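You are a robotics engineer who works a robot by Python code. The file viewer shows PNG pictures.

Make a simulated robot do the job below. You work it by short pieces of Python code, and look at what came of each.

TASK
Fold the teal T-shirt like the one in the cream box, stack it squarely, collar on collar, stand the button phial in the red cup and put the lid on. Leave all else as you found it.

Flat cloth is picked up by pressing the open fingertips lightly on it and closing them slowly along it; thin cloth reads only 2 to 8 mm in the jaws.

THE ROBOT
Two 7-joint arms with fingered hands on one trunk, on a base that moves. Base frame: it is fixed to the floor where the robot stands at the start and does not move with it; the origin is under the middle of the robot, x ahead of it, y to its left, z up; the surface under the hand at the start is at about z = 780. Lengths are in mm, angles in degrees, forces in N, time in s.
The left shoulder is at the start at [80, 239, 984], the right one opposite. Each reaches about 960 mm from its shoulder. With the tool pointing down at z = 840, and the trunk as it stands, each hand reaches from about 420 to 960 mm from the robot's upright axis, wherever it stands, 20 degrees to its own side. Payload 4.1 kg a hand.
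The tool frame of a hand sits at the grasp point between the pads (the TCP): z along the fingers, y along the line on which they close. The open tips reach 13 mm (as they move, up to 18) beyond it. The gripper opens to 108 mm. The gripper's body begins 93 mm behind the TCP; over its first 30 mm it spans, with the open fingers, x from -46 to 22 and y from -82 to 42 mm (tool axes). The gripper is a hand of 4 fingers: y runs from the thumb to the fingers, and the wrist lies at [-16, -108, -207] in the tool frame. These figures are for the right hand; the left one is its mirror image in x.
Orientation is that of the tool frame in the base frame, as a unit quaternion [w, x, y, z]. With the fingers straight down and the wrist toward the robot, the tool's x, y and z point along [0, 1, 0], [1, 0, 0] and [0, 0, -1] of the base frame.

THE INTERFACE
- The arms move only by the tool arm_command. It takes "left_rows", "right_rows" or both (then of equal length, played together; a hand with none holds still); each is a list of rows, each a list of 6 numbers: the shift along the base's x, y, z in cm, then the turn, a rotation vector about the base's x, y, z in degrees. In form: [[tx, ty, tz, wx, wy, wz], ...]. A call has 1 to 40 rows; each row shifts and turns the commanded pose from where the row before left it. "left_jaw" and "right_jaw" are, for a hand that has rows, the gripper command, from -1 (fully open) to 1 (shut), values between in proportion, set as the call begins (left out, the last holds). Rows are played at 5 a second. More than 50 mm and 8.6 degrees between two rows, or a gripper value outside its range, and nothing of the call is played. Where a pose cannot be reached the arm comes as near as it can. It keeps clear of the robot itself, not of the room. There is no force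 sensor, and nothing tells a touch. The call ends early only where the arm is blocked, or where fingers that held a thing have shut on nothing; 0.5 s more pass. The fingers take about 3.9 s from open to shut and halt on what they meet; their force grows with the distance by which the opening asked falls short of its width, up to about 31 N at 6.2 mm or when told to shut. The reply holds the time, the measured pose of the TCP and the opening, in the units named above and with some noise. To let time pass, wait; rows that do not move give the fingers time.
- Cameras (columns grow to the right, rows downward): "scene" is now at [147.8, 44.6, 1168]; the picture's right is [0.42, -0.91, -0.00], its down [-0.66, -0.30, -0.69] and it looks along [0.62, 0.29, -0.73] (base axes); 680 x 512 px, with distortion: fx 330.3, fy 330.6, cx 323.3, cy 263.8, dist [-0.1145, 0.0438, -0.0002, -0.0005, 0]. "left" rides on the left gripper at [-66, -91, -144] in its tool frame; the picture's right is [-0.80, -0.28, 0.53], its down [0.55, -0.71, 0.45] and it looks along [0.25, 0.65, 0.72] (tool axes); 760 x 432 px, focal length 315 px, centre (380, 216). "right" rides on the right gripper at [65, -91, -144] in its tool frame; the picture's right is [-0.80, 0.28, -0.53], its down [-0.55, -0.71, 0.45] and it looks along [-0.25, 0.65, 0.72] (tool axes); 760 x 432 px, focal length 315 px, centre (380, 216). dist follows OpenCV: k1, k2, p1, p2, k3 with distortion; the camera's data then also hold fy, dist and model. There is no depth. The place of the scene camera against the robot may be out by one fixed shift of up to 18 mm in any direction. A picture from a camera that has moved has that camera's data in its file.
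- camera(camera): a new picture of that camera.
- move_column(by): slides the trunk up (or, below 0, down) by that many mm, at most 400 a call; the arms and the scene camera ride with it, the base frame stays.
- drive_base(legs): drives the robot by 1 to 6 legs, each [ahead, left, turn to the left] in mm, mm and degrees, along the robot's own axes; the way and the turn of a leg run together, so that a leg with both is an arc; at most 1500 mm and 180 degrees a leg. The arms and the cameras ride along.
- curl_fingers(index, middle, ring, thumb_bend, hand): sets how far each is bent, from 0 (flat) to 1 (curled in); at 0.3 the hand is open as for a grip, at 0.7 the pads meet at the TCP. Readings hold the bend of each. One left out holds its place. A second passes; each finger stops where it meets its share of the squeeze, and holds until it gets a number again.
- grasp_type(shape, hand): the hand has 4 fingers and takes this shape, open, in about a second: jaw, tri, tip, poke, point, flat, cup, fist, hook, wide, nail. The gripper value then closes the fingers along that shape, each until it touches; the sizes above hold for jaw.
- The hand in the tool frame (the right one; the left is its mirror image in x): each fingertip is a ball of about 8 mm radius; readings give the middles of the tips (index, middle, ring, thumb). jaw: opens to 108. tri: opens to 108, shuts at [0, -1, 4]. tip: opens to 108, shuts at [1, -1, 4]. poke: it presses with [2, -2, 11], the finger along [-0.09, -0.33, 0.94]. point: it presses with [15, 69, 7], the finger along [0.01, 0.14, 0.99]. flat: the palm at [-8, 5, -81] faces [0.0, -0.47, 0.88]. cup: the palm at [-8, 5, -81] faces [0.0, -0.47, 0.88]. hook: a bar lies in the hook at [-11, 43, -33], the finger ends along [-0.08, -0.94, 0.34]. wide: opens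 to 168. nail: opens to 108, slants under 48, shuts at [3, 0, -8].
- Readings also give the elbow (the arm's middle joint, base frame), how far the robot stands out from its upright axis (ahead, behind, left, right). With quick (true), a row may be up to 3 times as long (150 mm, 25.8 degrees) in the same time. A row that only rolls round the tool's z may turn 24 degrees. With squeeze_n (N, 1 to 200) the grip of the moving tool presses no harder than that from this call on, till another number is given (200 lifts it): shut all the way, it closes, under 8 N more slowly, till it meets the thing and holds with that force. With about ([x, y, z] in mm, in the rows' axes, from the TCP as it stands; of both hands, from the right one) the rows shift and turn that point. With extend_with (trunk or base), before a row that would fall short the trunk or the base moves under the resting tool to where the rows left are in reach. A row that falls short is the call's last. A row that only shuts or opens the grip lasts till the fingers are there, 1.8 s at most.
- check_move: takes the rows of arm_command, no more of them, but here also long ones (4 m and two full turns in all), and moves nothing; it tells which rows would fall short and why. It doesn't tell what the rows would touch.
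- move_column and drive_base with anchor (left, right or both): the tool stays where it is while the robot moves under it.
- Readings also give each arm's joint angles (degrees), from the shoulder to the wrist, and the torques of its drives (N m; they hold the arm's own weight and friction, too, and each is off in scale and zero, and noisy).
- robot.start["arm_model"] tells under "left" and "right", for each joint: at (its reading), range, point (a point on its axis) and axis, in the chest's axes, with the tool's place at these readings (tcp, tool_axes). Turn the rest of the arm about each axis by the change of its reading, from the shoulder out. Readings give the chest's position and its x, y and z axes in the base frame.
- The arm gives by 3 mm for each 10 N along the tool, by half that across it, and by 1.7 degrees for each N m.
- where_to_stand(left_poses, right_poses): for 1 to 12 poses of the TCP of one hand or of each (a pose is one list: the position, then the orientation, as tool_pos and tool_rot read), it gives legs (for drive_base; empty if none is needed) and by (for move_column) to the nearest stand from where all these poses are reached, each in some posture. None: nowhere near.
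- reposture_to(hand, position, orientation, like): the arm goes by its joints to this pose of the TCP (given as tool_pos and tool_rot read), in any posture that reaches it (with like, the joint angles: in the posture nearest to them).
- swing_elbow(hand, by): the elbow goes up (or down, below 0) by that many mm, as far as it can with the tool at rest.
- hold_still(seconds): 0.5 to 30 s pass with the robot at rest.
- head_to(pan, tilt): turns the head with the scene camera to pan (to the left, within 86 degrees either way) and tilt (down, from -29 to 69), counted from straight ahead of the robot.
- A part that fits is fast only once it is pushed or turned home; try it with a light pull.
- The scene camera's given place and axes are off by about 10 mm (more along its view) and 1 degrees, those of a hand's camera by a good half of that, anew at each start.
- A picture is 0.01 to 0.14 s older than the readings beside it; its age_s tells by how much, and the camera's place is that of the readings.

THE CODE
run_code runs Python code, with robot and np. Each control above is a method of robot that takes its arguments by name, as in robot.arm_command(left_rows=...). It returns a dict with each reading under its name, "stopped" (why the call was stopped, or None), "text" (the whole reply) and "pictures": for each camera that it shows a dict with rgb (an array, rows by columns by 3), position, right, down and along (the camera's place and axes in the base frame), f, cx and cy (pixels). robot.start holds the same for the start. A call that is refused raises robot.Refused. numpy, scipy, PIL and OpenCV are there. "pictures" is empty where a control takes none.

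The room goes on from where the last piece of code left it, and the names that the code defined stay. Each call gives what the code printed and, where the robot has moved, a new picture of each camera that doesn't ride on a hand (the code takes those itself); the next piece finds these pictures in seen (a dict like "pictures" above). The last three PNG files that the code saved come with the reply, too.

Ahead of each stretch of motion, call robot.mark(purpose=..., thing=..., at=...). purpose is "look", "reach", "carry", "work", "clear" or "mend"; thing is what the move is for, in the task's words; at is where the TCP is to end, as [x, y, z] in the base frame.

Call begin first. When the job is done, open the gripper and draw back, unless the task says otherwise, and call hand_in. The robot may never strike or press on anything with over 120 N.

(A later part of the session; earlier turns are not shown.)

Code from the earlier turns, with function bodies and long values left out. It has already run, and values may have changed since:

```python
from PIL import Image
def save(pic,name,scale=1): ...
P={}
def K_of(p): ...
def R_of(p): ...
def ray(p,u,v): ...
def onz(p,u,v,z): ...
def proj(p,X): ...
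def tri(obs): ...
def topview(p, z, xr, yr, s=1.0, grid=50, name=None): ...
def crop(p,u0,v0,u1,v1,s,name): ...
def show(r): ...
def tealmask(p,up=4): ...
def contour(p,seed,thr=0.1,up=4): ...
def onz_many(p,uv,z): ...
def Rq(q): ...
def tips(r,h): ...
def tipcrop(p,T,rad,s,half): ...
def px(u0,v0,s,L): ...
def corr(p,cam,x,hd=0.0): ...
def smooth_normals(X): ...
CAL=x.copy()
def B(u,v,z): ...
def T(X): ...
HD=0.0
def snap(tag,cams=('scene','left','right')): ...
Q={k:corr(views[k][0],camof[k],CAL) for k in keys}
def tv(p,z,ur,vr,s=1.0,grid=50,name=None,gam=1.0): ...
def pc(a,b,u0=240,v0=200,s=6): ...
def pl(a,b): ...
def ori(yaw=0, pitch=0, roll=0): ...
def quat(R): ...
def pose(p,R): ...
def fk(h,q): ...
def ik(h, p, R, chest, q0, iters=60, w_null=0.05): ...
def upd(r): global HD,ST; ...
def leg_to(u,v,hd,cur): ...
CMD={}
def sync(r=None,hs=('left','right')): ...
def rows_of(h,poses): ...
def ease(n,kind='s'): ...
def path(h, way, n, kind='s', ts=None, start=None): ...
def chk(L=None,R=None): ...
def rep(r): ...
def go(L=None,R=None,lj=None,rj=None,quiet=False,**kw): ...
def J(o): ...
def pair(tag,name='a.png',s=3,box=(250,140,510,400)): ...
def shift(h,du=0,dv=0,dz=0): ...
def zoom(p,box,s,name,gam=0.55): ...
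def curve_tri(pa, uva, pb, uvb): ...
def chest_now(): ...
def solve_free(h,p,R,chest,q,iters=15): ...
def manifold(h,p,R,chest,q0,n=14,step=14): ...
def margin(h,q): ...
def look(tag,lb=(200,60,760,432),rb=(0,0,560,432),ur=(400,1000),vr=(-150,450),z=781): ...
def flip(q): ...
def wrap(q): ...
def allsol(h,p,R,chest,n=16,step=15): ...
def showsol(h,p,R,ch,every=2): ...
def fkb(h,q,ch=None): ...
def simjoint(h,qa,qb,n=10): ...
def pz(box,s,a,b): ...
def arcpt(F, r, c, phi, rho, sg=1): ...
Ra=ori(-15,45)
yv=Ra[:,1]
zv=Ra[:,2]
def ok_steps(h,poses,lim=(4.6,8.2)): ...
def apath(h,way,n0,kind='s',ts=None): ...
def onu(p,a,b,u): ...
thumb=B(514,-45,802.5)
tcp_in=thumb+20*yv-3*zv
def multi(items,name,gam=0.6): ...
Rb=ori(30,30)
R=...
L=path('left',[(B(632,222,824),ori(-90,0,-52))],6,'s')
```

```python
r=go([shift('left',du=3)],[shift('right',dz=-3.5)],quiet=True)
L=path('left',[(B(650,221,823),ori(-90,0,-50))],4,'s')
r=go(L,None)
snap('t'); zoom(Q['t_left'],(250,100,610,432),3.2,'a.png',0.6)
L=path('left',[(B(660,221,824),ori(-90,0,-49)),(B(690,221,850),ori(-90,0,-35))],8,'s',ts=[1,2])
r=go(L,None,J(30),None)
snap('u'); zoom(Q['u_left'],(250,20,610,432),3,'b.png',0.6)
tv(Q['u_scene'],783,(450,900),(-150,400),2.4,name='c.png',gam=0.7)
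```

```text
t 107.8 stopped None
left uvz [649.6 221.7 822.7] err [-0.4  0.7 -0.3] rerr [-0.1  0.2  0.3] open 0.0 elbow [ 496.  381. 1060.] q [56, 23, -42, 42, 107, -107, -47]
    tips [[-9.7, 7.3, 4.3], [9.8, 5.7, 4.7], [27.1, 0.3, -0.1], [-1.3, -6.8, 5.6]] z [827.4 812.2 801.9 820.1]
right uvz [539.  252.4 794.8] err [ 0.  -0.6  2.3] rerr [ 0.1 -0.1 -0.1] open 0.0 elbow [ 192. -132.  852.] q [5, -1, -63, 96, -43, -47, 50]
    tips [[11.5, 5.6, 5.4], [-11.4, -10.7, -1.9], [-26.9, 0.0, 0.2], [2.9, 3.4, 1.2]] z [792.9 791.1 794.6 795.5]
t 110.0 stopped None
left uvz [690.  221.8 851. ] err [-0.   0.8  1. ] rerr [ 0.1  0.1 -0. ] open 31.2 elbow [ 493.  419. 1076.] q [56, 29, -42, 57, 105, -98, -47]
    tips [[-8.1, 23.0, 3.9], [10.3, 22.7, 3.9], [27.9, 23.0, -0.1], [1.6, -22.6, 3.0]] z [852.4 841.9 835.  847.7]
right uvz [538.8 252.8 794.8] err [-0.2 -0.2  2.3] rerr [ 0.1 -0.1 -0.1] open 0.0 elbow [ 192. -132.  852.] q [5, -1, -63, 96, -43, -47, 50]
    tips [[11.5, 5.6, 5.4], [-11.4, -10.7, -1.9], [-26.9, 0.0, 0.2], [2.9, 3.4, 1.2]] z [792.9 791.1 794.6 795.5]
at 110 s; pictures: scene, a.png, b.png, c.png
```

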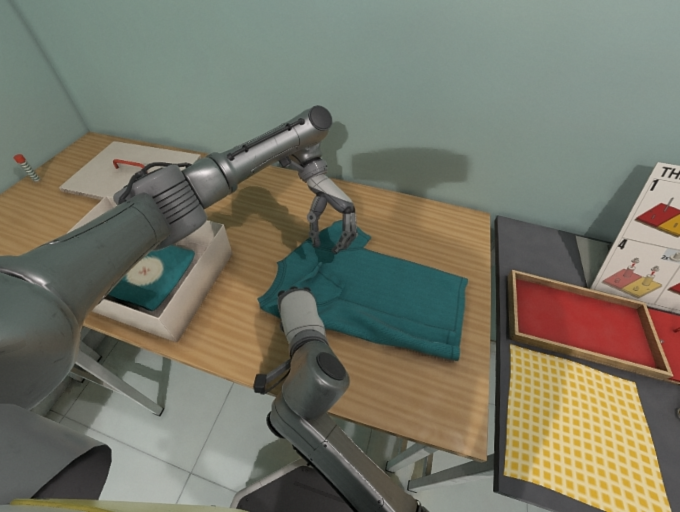

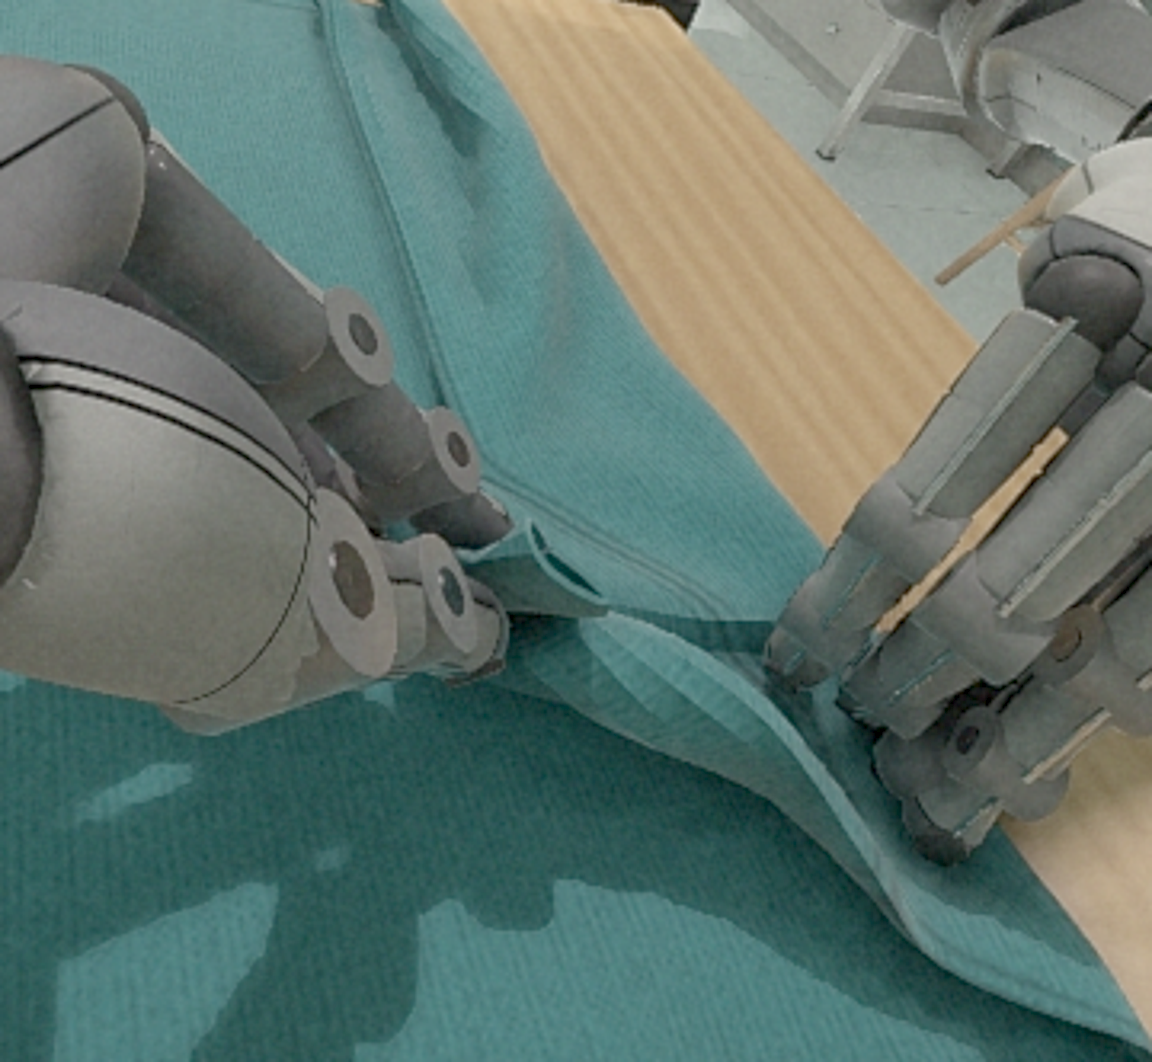

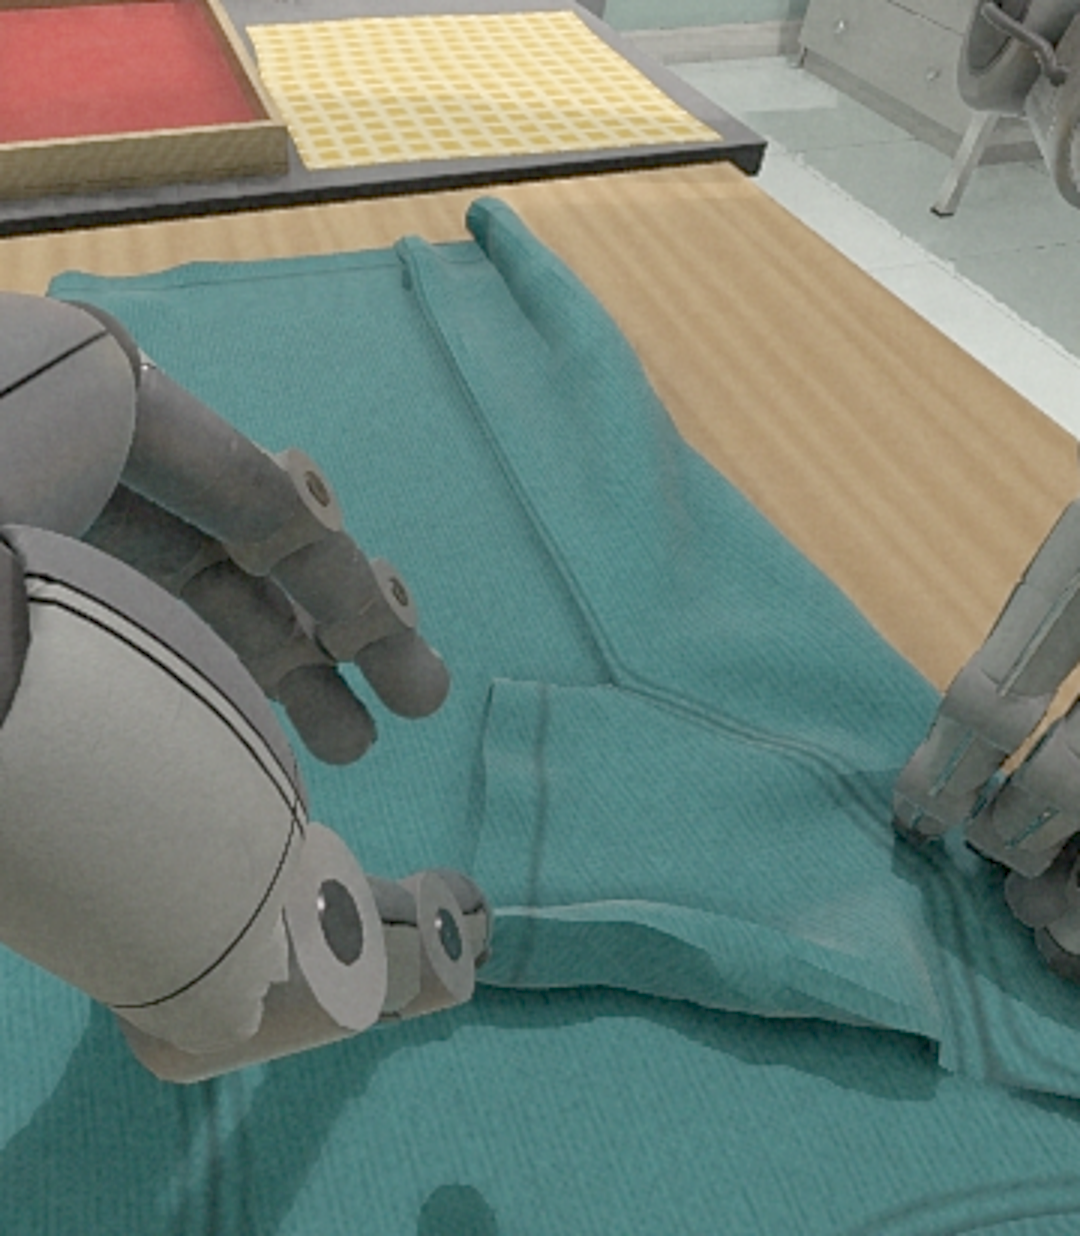

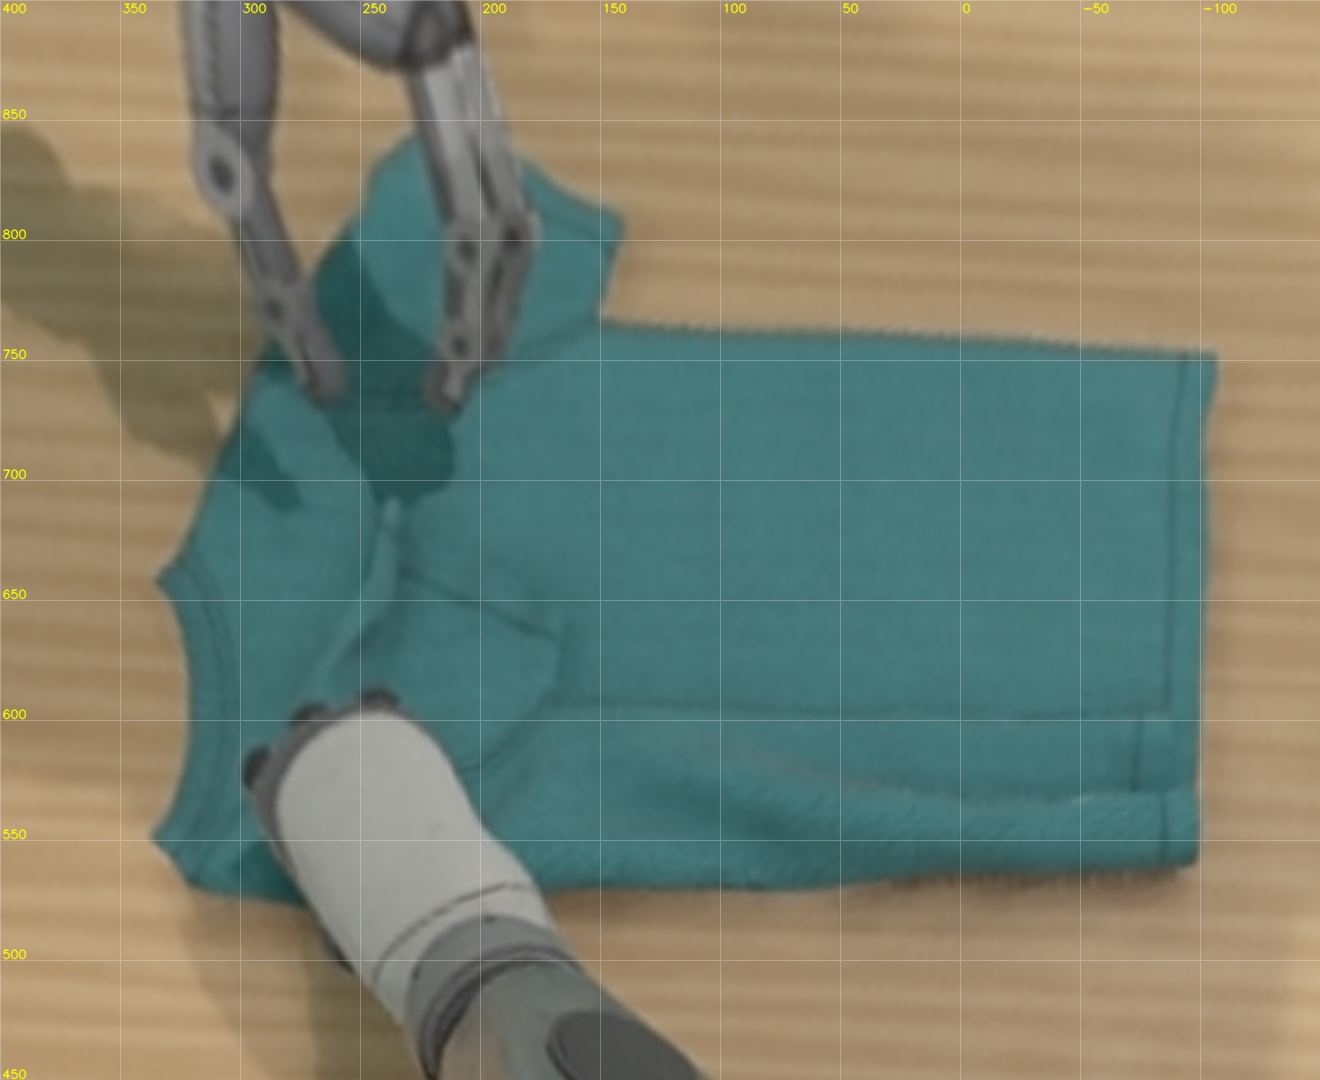

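```python
robot.mark(purpose="mend",thing="teal T-shirt: slide the near flap out to the model's width",at=B(598,138,793).tolist())
n=24
R=path('right',[(B(535,245,830),ori(28,28)),(B(570,40,845),ori(8,8)),(B(604,-45,835),ori(0,-2)),(B(606,-45,812),ori(0,-2))],n,'s',ts=[0.6,2.4,3.4,4])
L=path('left',[(B(680,235,865),ori(-70,0,-20)),(B(630,175,850),ori(-15,-2,0)),(B(600,138,812),ori(0,-2))],n,'s',ts=[1,3,4])
c=chk(L,R)
if 'every row' in c['text'] and ok_steps('left',L) and ok_steps('right',R):
    r=go(L,R,J(54),J(26)); snap('v')
    multi([('v_left',(200,100,560,432),2),('v_right',(200,100,560,432),2)],'a.png')
    a=tv(Q['v_left'],784,(490,690),(60,260),3.5,grid=20,gam=0.7); b=tv(Q['v_right'],784,(490,690),(-120,80),3.5,grid=20,gam=0.7)
    Image.fromarray(np.hstack([a,b])).save('b.png'); print(T(tips(r,'left')),T(tips(r,'right')))
```

```text
left_rows 24 max step 1.16 6.74
right_rows 24 max step 3.38 3.65
every row is in reach
left fingertips at the last pose, as now bent (base frame): [[599.0, 214.0, 808.0], [597.0, 233.0, 808.0], [595.0, 250.0, 812.0], [553.0, 217.0, 810.0]]
right fingertips at the last pose, as now bent (base frame): [[611.0, 50.0, 806.0], [598.0, 25.0, 814.0], [610.0, 11.0, 812.0], [609.0, 41.0, 811.0]]
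t 115.9 stopped None
left uvz [600.7 138.8 812.9] err [0.7 0.8 0.9] rerr [-0.   0.1  0. ] open 52.6 elbow [336. 432. 917.] q [25, 25, -56, 119, 3, -95, 66]
    tips [[-9.3, 33.9, 4.6], [9.9, 33.3, 3.3], [27.8, 34.9, -0.2], [3.5, -35.3, 3.1]] z [807.1 808.4 811.8 811.1]
right uvz [606.4 -45.8 811.6] err [ 0.4 -0.8 -0.4] rerr [ 0.1 -0.1  0. ] open 26.1 elbow [ 279. -275.  884.] q [16, 20, -42, 119, -1, -93, 50]
    tips [[8.1, 20.9, 4.9], [-10.0, 20.1, 4.9], [-27.3, 20.5, 0.9], [-1.1, -22.1, 2.8]] z [806.  806.  809.9 809.5]
[[634.4 129.5 807.1]
 [633.8 148.7 808.4]
 [635.6 166.6 811.8]
 [565.3 142.2 811.1]] [[627.2 -37.6 806. ]
 [626.4 -55.7 806. ]
 [626.9 -73.  809.9]
 [584.3 -46.9 809.5]]
at 116 s; pictures: scene, a.png, b.png
```

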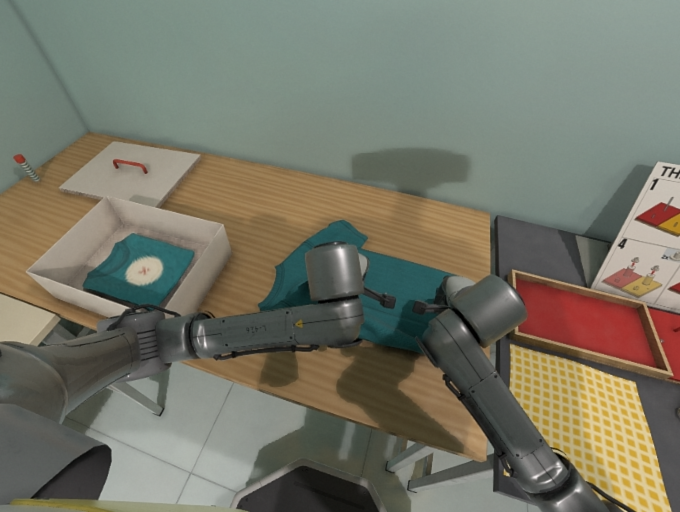

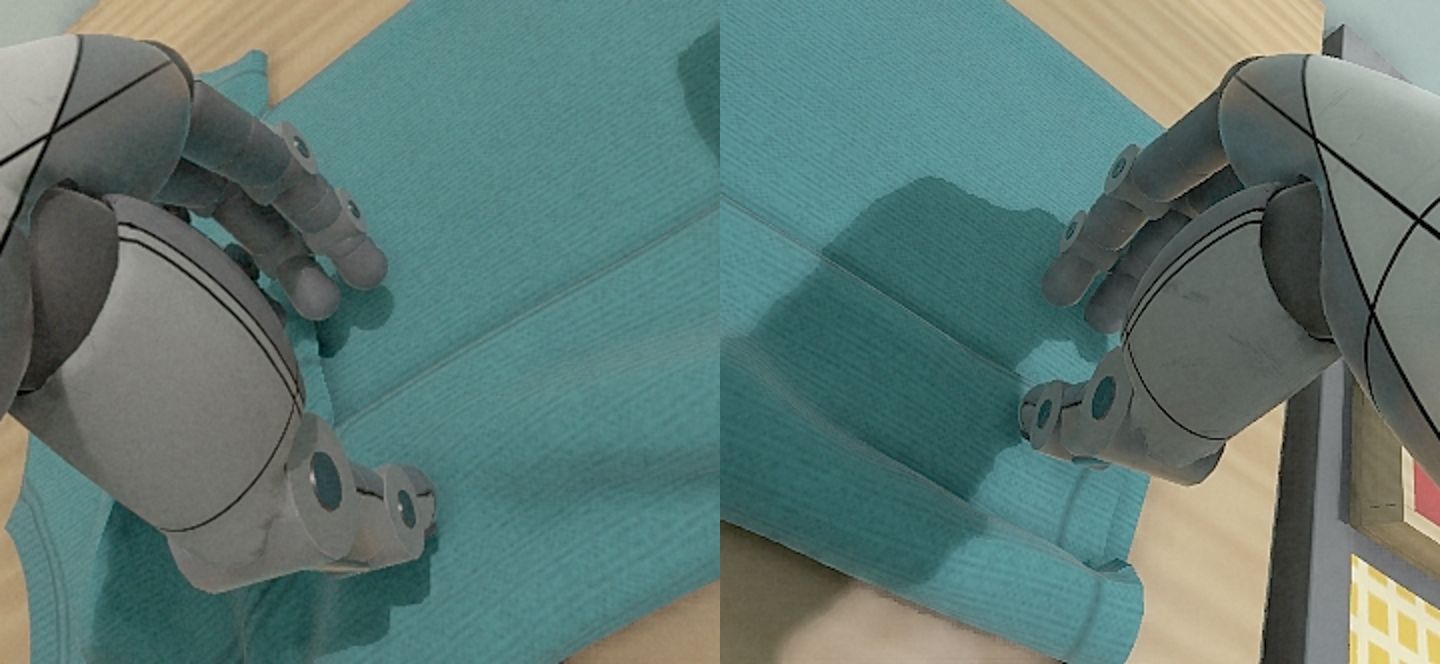

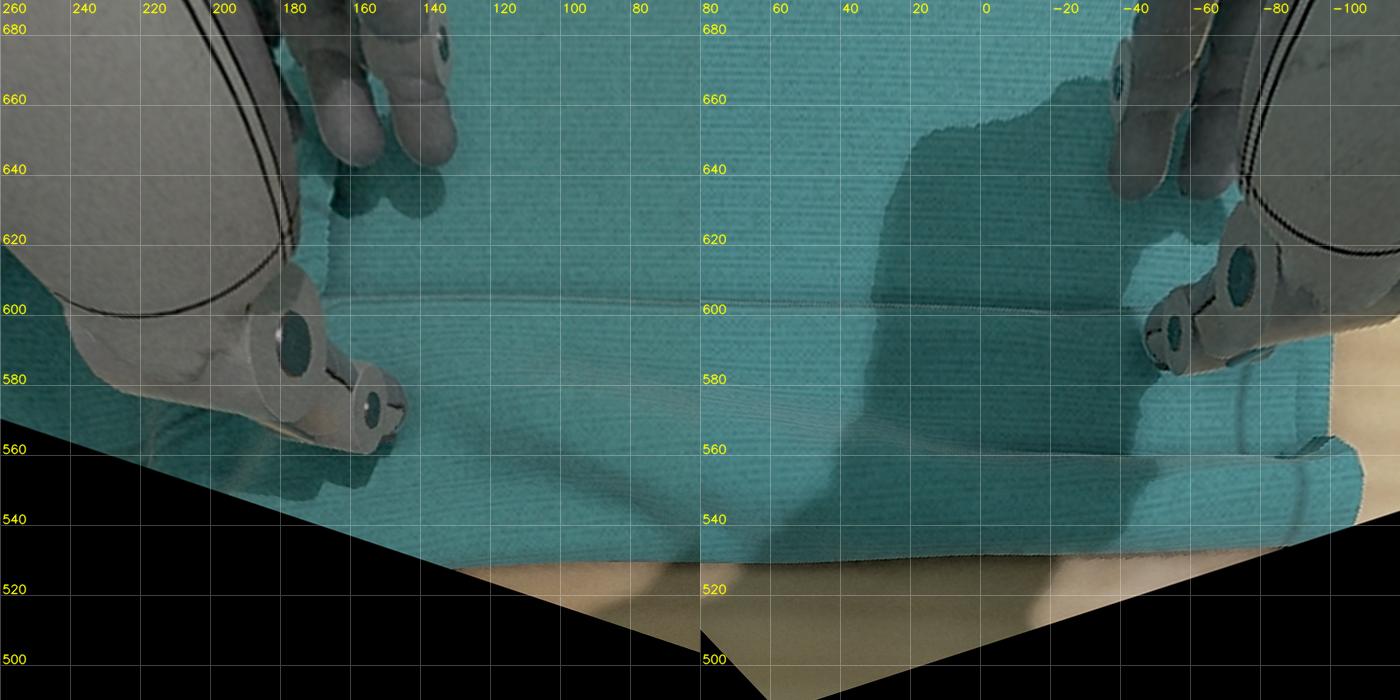

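```python
L=path('left',[(B(600,136,792.8),ori(0,-2))],4,'out'); R=path('right',[(B(599,-45,792.8),ori(0,-2))],4,'out')
r=go(L,R)
L=path('left',[shift('left',du=-14.5)],5,'lin'); R=path('right',[shift('right',du=-12)],4,'lin'); R+=[R[-1]]
r=go(L,R,J(83),J(50)); snap('v')
multi([('v_left',(200,100,560,432),2),('v_right',(200,100,560,432),2)],'a.png')
a=tv(Q['v_left'],784,(490,690),(60,260),3.5,grid=20,gam=0.7); b=tv(Q['v_right'],784,(490,690),(-120,80),3.5,grid=20,gam=0.7)
Image.fromarray(np.hstack([a,b])).save('b.png'); tv(Q['v_scene'],783,(450,900),(-150,400),2.4,name='c.png',gam=0.7)
```

```text
t 117.1 stopped None
left uvz [600.5 136.7 795.4] err [0.5 0.7 2.6] rerr [ 0.  -0.1  0. ] open 52.6 elbow [329. 431. 913.] q [24, 25, -57, 117, 1, -92, 67]
    tips [[-9.3, 33.9, 4.6], [9.9, 33.3, 3.3], [27.8, 34.9, -0.2], [3.5, -35.3, 3.1]] z [789.7 791.  794.5 793.5]
right uvz [599.9 -45.5 795. ] err [ 0.9 -0.5  2.2] rerr [ 0.2 -0.3  0. ] open 26.5 elbow [ 266. -276.  881.] q [14, 20, -43, 118, -3, -90, 50]
    tips [[8.2, 21.5, 3.5], [-10.0, 20.1, 4.9], [-27.3, 20.5, 0.9], [-0.6, -21.0, 3.3]] z [790.9 789.5 793.4 792.3]
t 118.6 stopped None
left uvz [585.7 137.2 794.1] err [0.2 1.2 1.3] rerr [-0.  -0.2  0. ] open 38.6 elbow [319. 433. 908.] q [23, 25, -58, 119, 0, -93, 67]
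    tips [[-8.1, 21.7, 1.7], [9.5, 29.9, 2.4], [28.9, 41.5, 0.0], [-1.8, -6.7, -3.2]] z [791.7 790.8 792.8 797.5]
right uvz [586.9 -45.6 793.3] err [-0.1 -0.6  0.5] rerr [ 0.1 -0.2  0. ] open 29.6 elbow [ 255. -277.  878.] q [12, 20, -44, 120, -4, -91, 50]
    tips [[7.7, 16.9, 2.0], [-10.7, 22.0, 2.2], [-27.4, 25.4, 0.4], [2.2, 0.2, -4.1]] z [790.8 790.4 792.1 797.4]
at 119 s; pictures: scene, a.png, b.png, c.png
```

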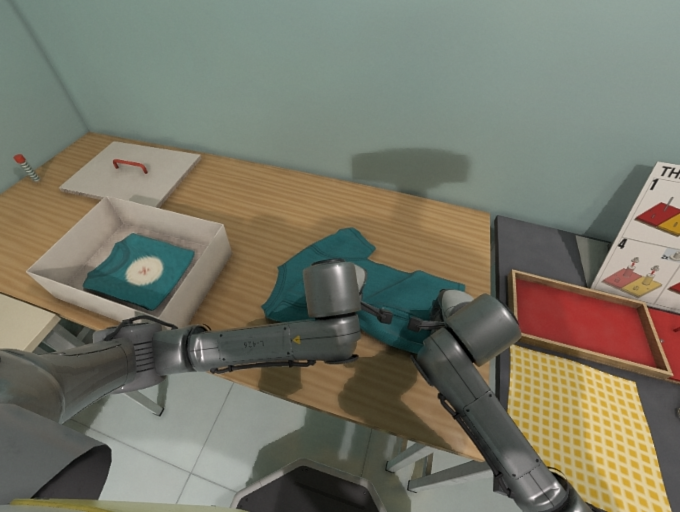

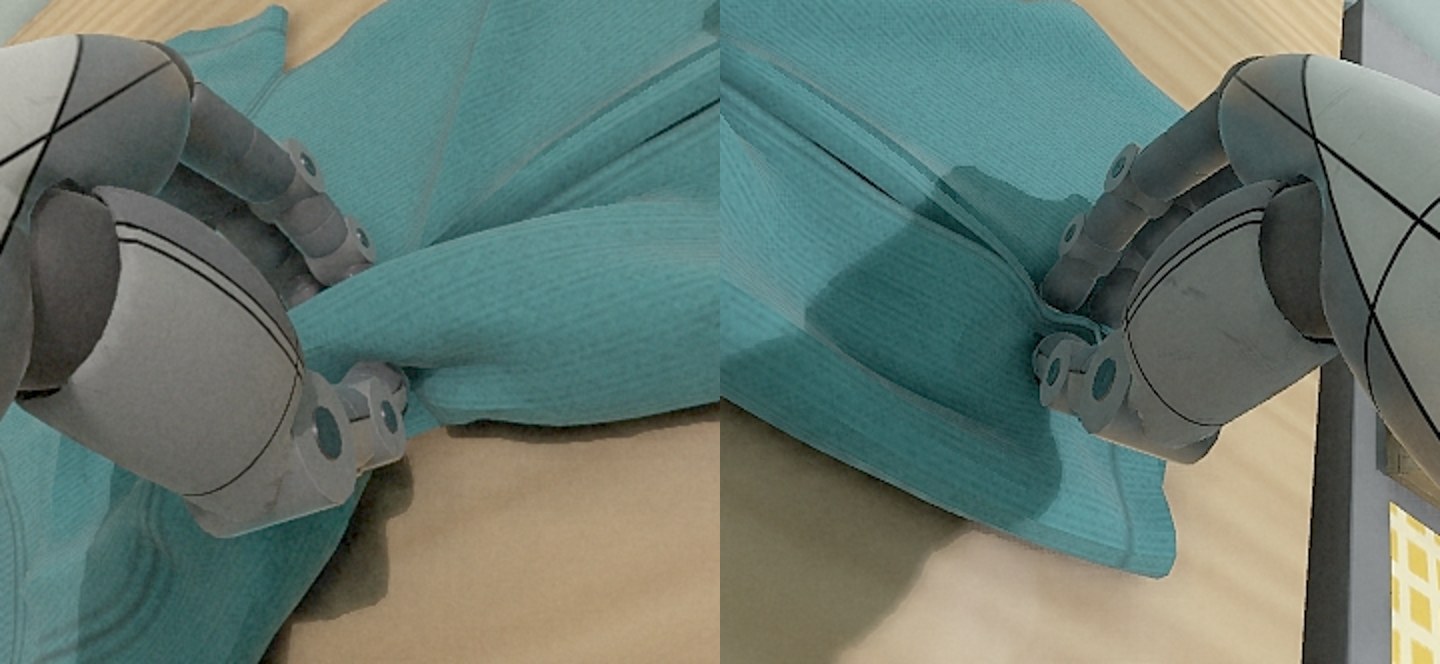

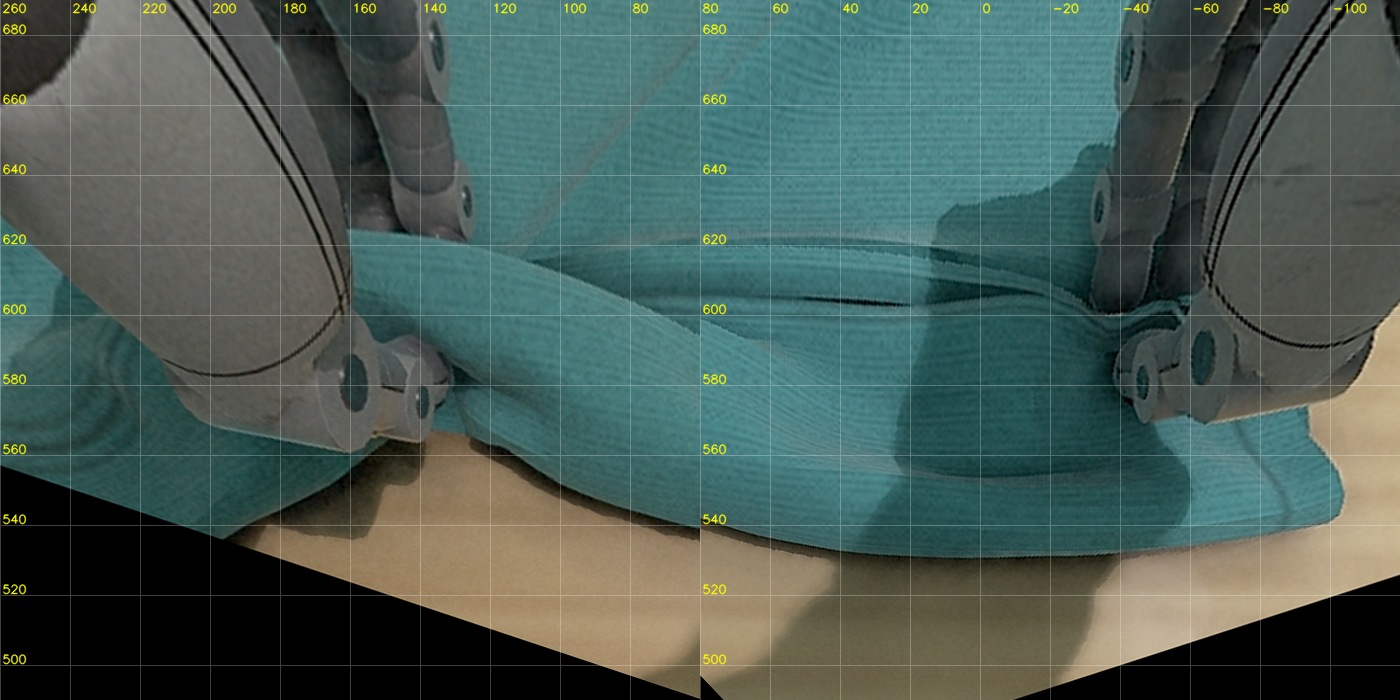

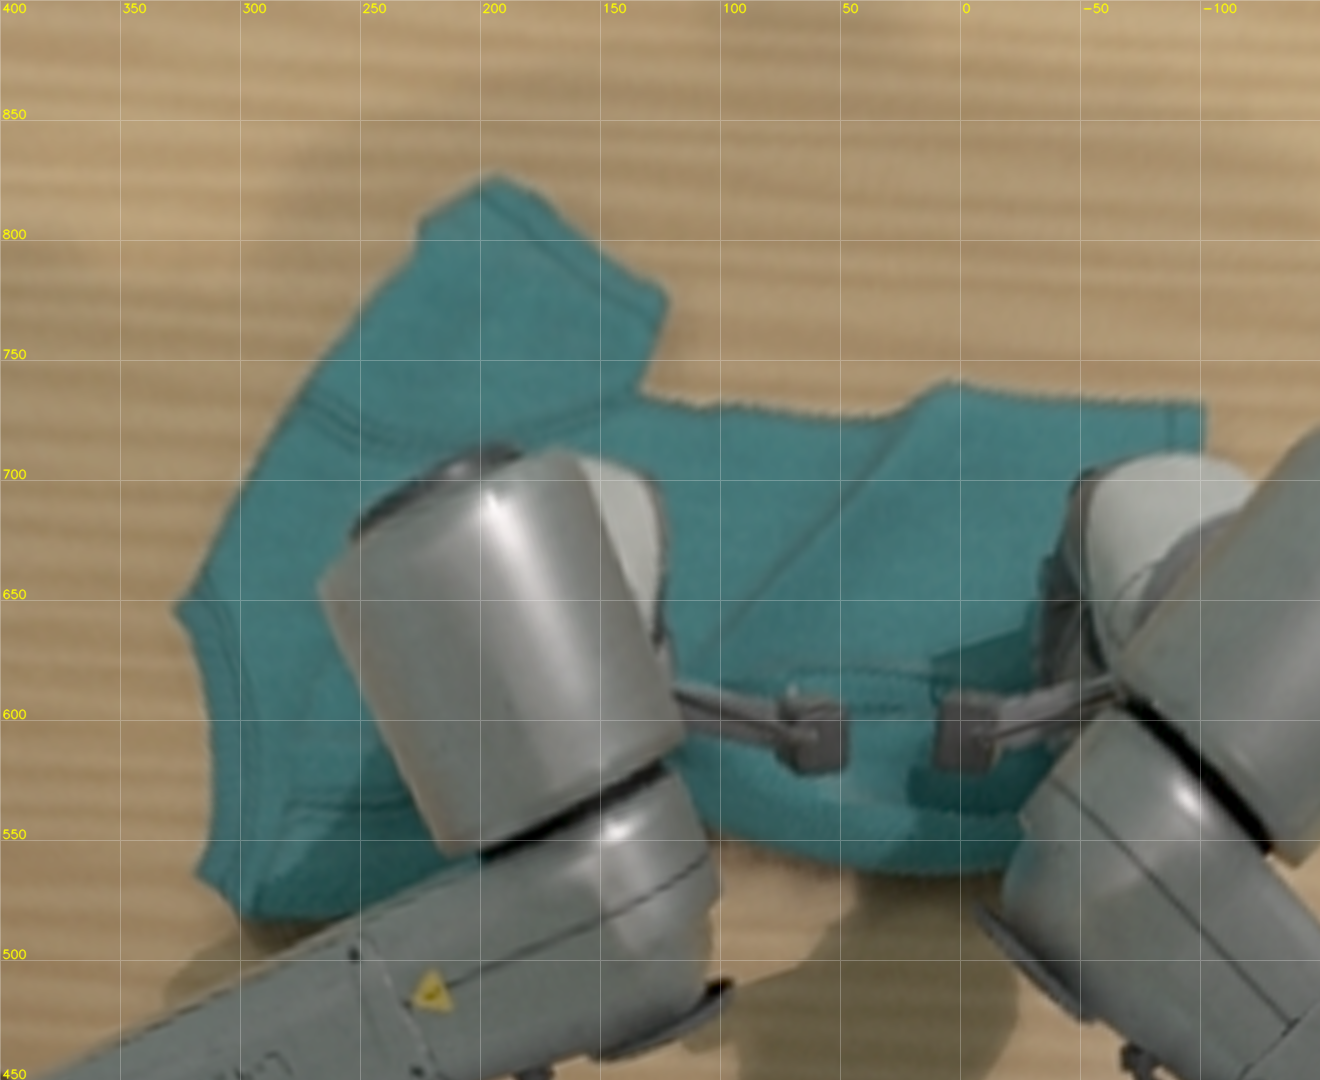

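```python
L=path('left',[shift('left',dz=5),shift('left',dz=14)],6,'lin'); R=path('right',[shift('right',dz=5),shift('right',dz=14)],6,'lin')
r=go(L,R)
L=path('left',[shift('left',dz=35),(B(660,300,880),ori(-30,0))],10,'s',ts=[1,3]); R=path('right',[shift('right',dz=35),(B(640,-130,880),ori(30,0))],10,'s',ts=[1,3])
r=go(L,R); look('w',lb=(200,0,760,432),rb=(0,0,560,432),ur=(450,900),vr=(-150,400),z=783)
```

```text
t 121.3 stopped None
left uvz [585.8 137.  807.3] err [0.3 1.  0.5] rerr [-0.   0.1 -0.1] open 25.4 elbow [324. 432. 910.] q [23, 25, -57, 120, 1, -95, 66]
    tips [[-8.0, 20.9, 3.5], [10.2, 20.0, 3.5], [26.8, 14.9, 0.1], [0.9, -20.4, 2.7]] z [803.  803.1 806.6 805.4]
right uvz [587.  -45.5 806.7] err [-0.  -0.5 -0.1] rerr [ 0.1 -0.2  0. ] open 42.5 elbow [ 261. -275.  879.] q [13, 20, -43, 122, -3, -93, 50]
    tips [[8.9, 30.7, 3.8], [-10.6, 29.9, 4.9], [-27.0, 31.9, 1.4], [-2.8, -30.1, 3.2]] z [802.  800.9 804.3 804.4]
t 124.6 stopped None
left uvz [659.7 299.7 879.6] err [-0.3 -0.3 -0.4] rerr [0.  0.3 0.1] open 87.4 elbow [ 319.  592. 1034.] q [26, 54, -39, 123, 42, -66, 30]
    tips [[-8.6, 48.9, 4.6], [10.2, 49.4, 5.7], [26.8, 49.0, 1.2], [6.1, -48.6, 2.3]] z [874.8 873.7 878.2 877.5]
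right uvz [ 639.9 -130.3  880.1] err [-0.1 -0.3  0.1] rerr [ 0.1 -0.1 -0.3] open 48.4 elbow [ 300. -385.  950.] q [19, 38, -28, 126, 34, -81, 21]
    tips [[8.8, 32.1, 3.8], [-9.6, 32.7, 5.0], [-27.4, 32.8, 1.6], [-3.2, -31.9, 2.6]] z [876.4 875.2 878.5 877.4]
at 125 s; pictures: scene, a.png, b.png, c.png
```

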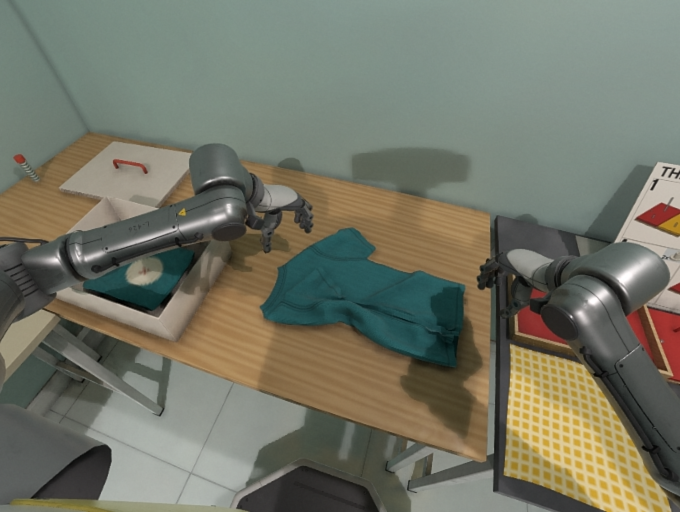

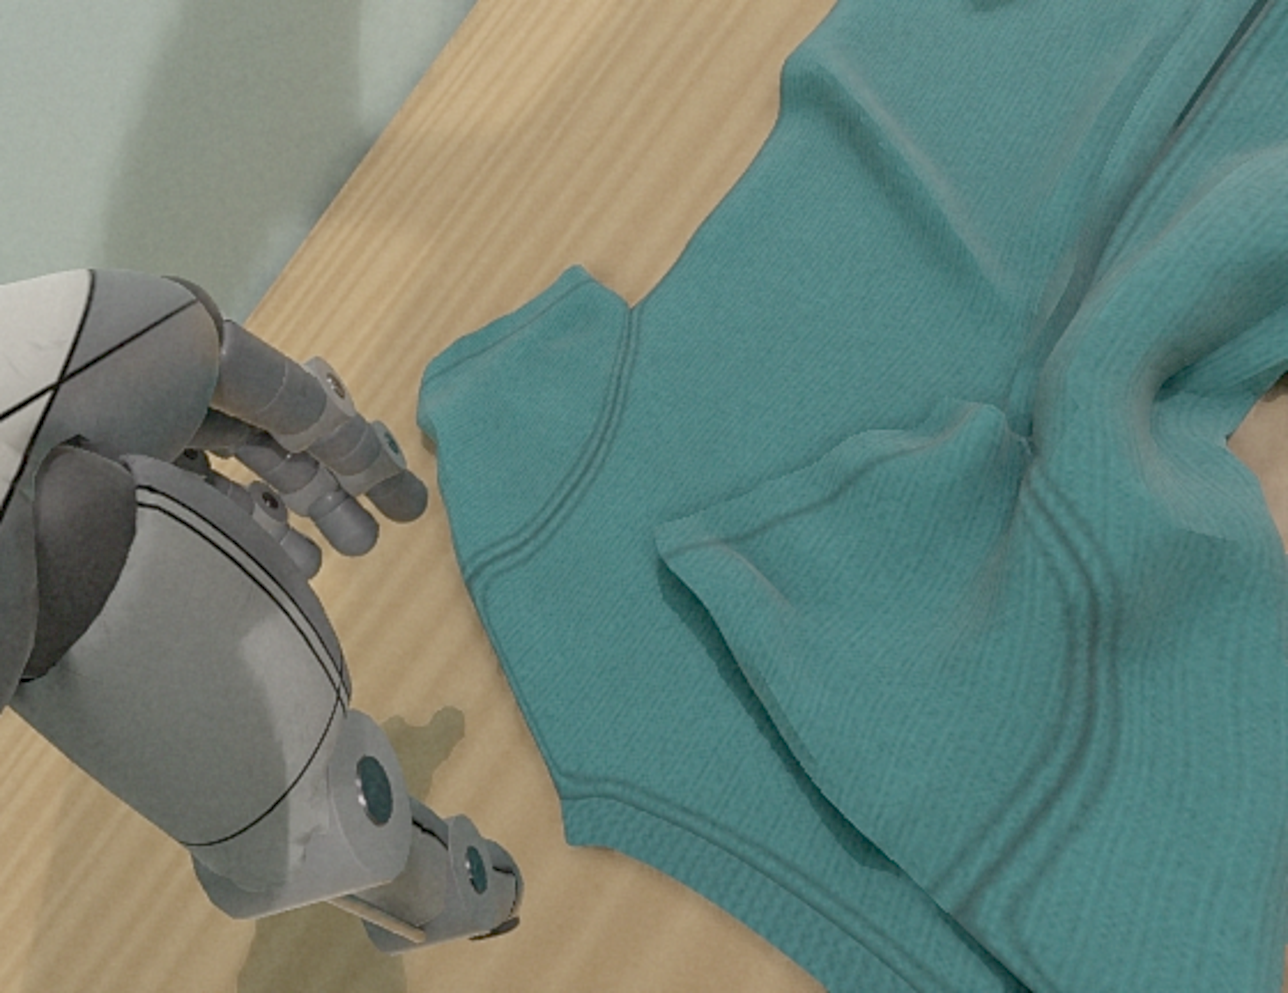

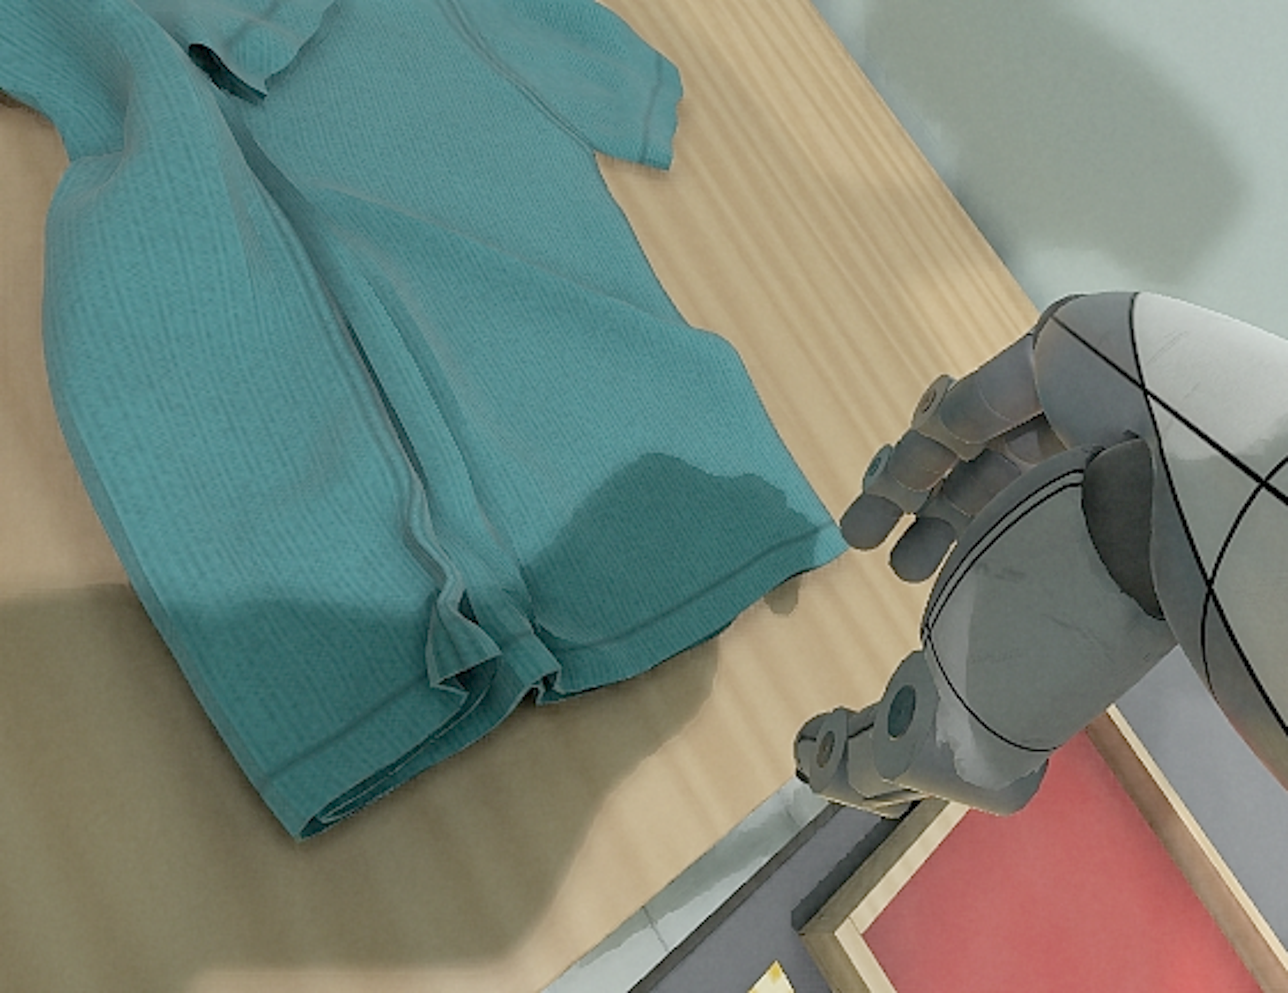

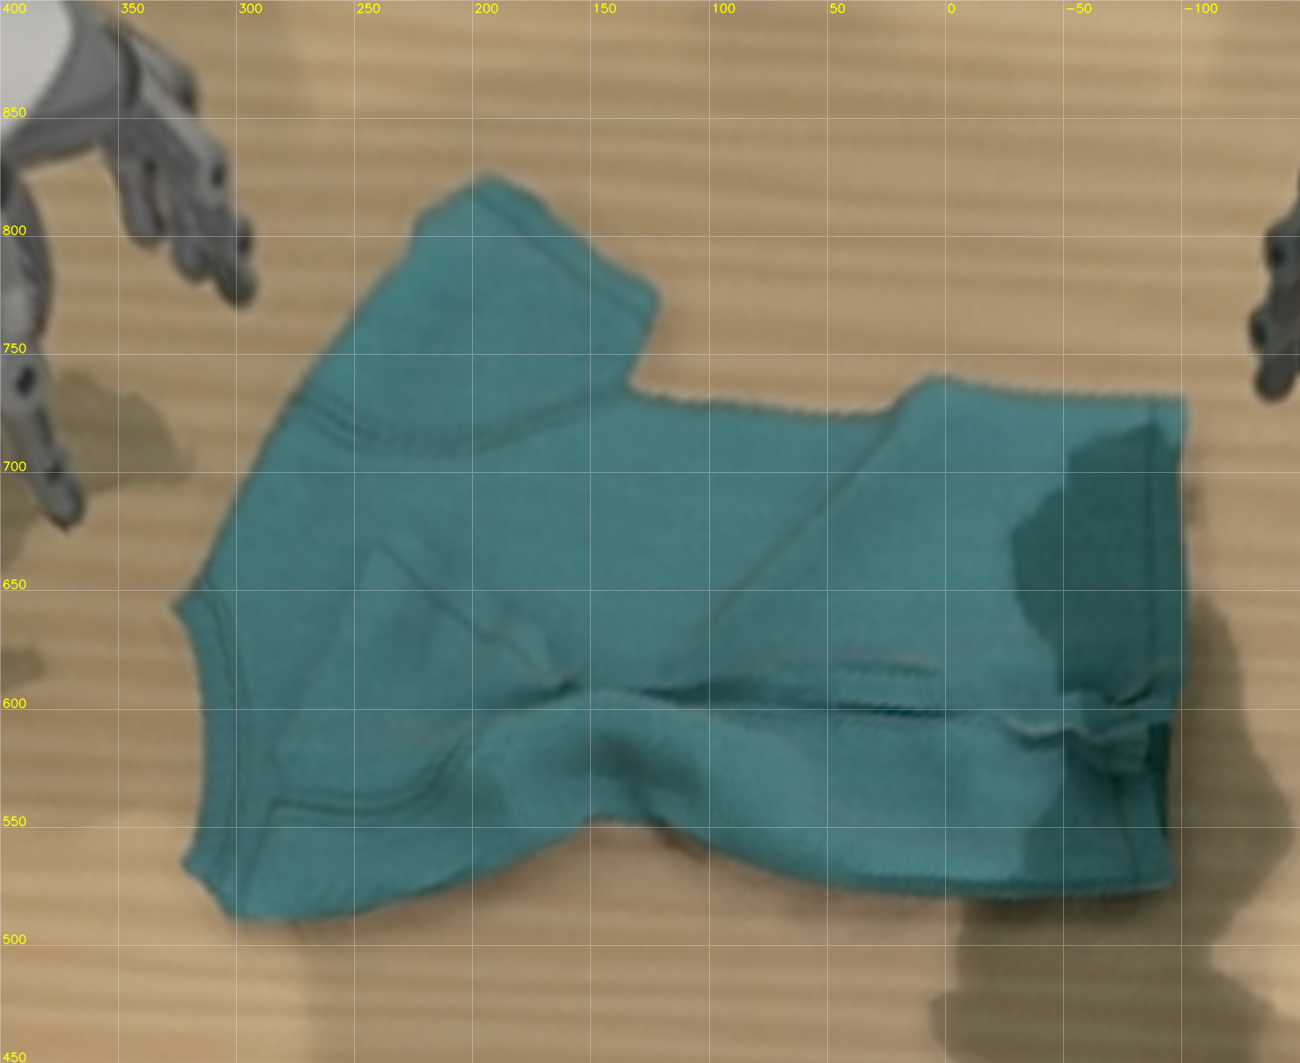

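```python
robot.mark(purpose="mend",thing="teal T-shirt: smooth the bunched waist",at=B(535,137,794).tolist())
n=18
L=path('left',[(B(700,180,850),ori(-50,0)),(B(706,125,806),ori(-60,-1))],n,'s',ts=[2,3])
R=path('right',[(B(560,60,855),ori(25,10)),(B(556,135,835),ori(20,12)),(B(561,137,812),ori(20,12))],n,'s',ts=[1.6,2.5,3])
c=chk(L,R)
r=go(L,R,1,1,squeeze_n=10)
snap('x'); multi([('x_left',(200,60,620,432),1.7),('x_right',(140,60,560,432),1.7)],'a.png')
```

```text
left_rows 18 max step 1.49 2.32
right_rows 18 max step 2.7 1.62
every row is in reach
left fingertips at the last pose, as now bent (base frame): [[706.0, 177.0, 801.0], [720.0, 188.0, 801.0], [734.0, 199.0, 805.0], [657.0, 263.0, 804.0]]
right fingertips at the last pose, as now bent (base frame): [[561.0, 235.0, 815.0], [571.0, 219.0, 814.0], [578.0, 203.0, 818.0], [510.0, 194.0, 802.0]]
t 128.8 stopped None
left uvz [706.3 126.  805.7] err [ 0.3  1.  -0.3] rerr [-0.3 -0.   0.1] open 0.0 elbow [ 425.  470. 1011.] q [42, 35, -54, 100, 53, -58, 1]
    tips [[-7.5, 3.9, 3.4], [9.6, 3.5, 3.5], [27.3, 3.5, 0.8], [-0.7, -7.0, 3.6]] z [802.3 802.1 804.8 802.2]
right uvz [560.7 136.9 812.2] err [-0.3 -0.1  0.2] rerr [-0.2  0.  -0.1] open 0.0 elbow [ 281. -208.  872.] q [18, 11, -63, 114, -18, -79, 52]
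    tips [[9.4, 2.5, 4.6], [-9.1, 1.5, 5.0], [-25.7, 0.5, -0.1], [0.9, -6.3, 3.0]] z [808.2 807.6 812.5 808. ]
at 129 s; pictures: scene, a.png
```

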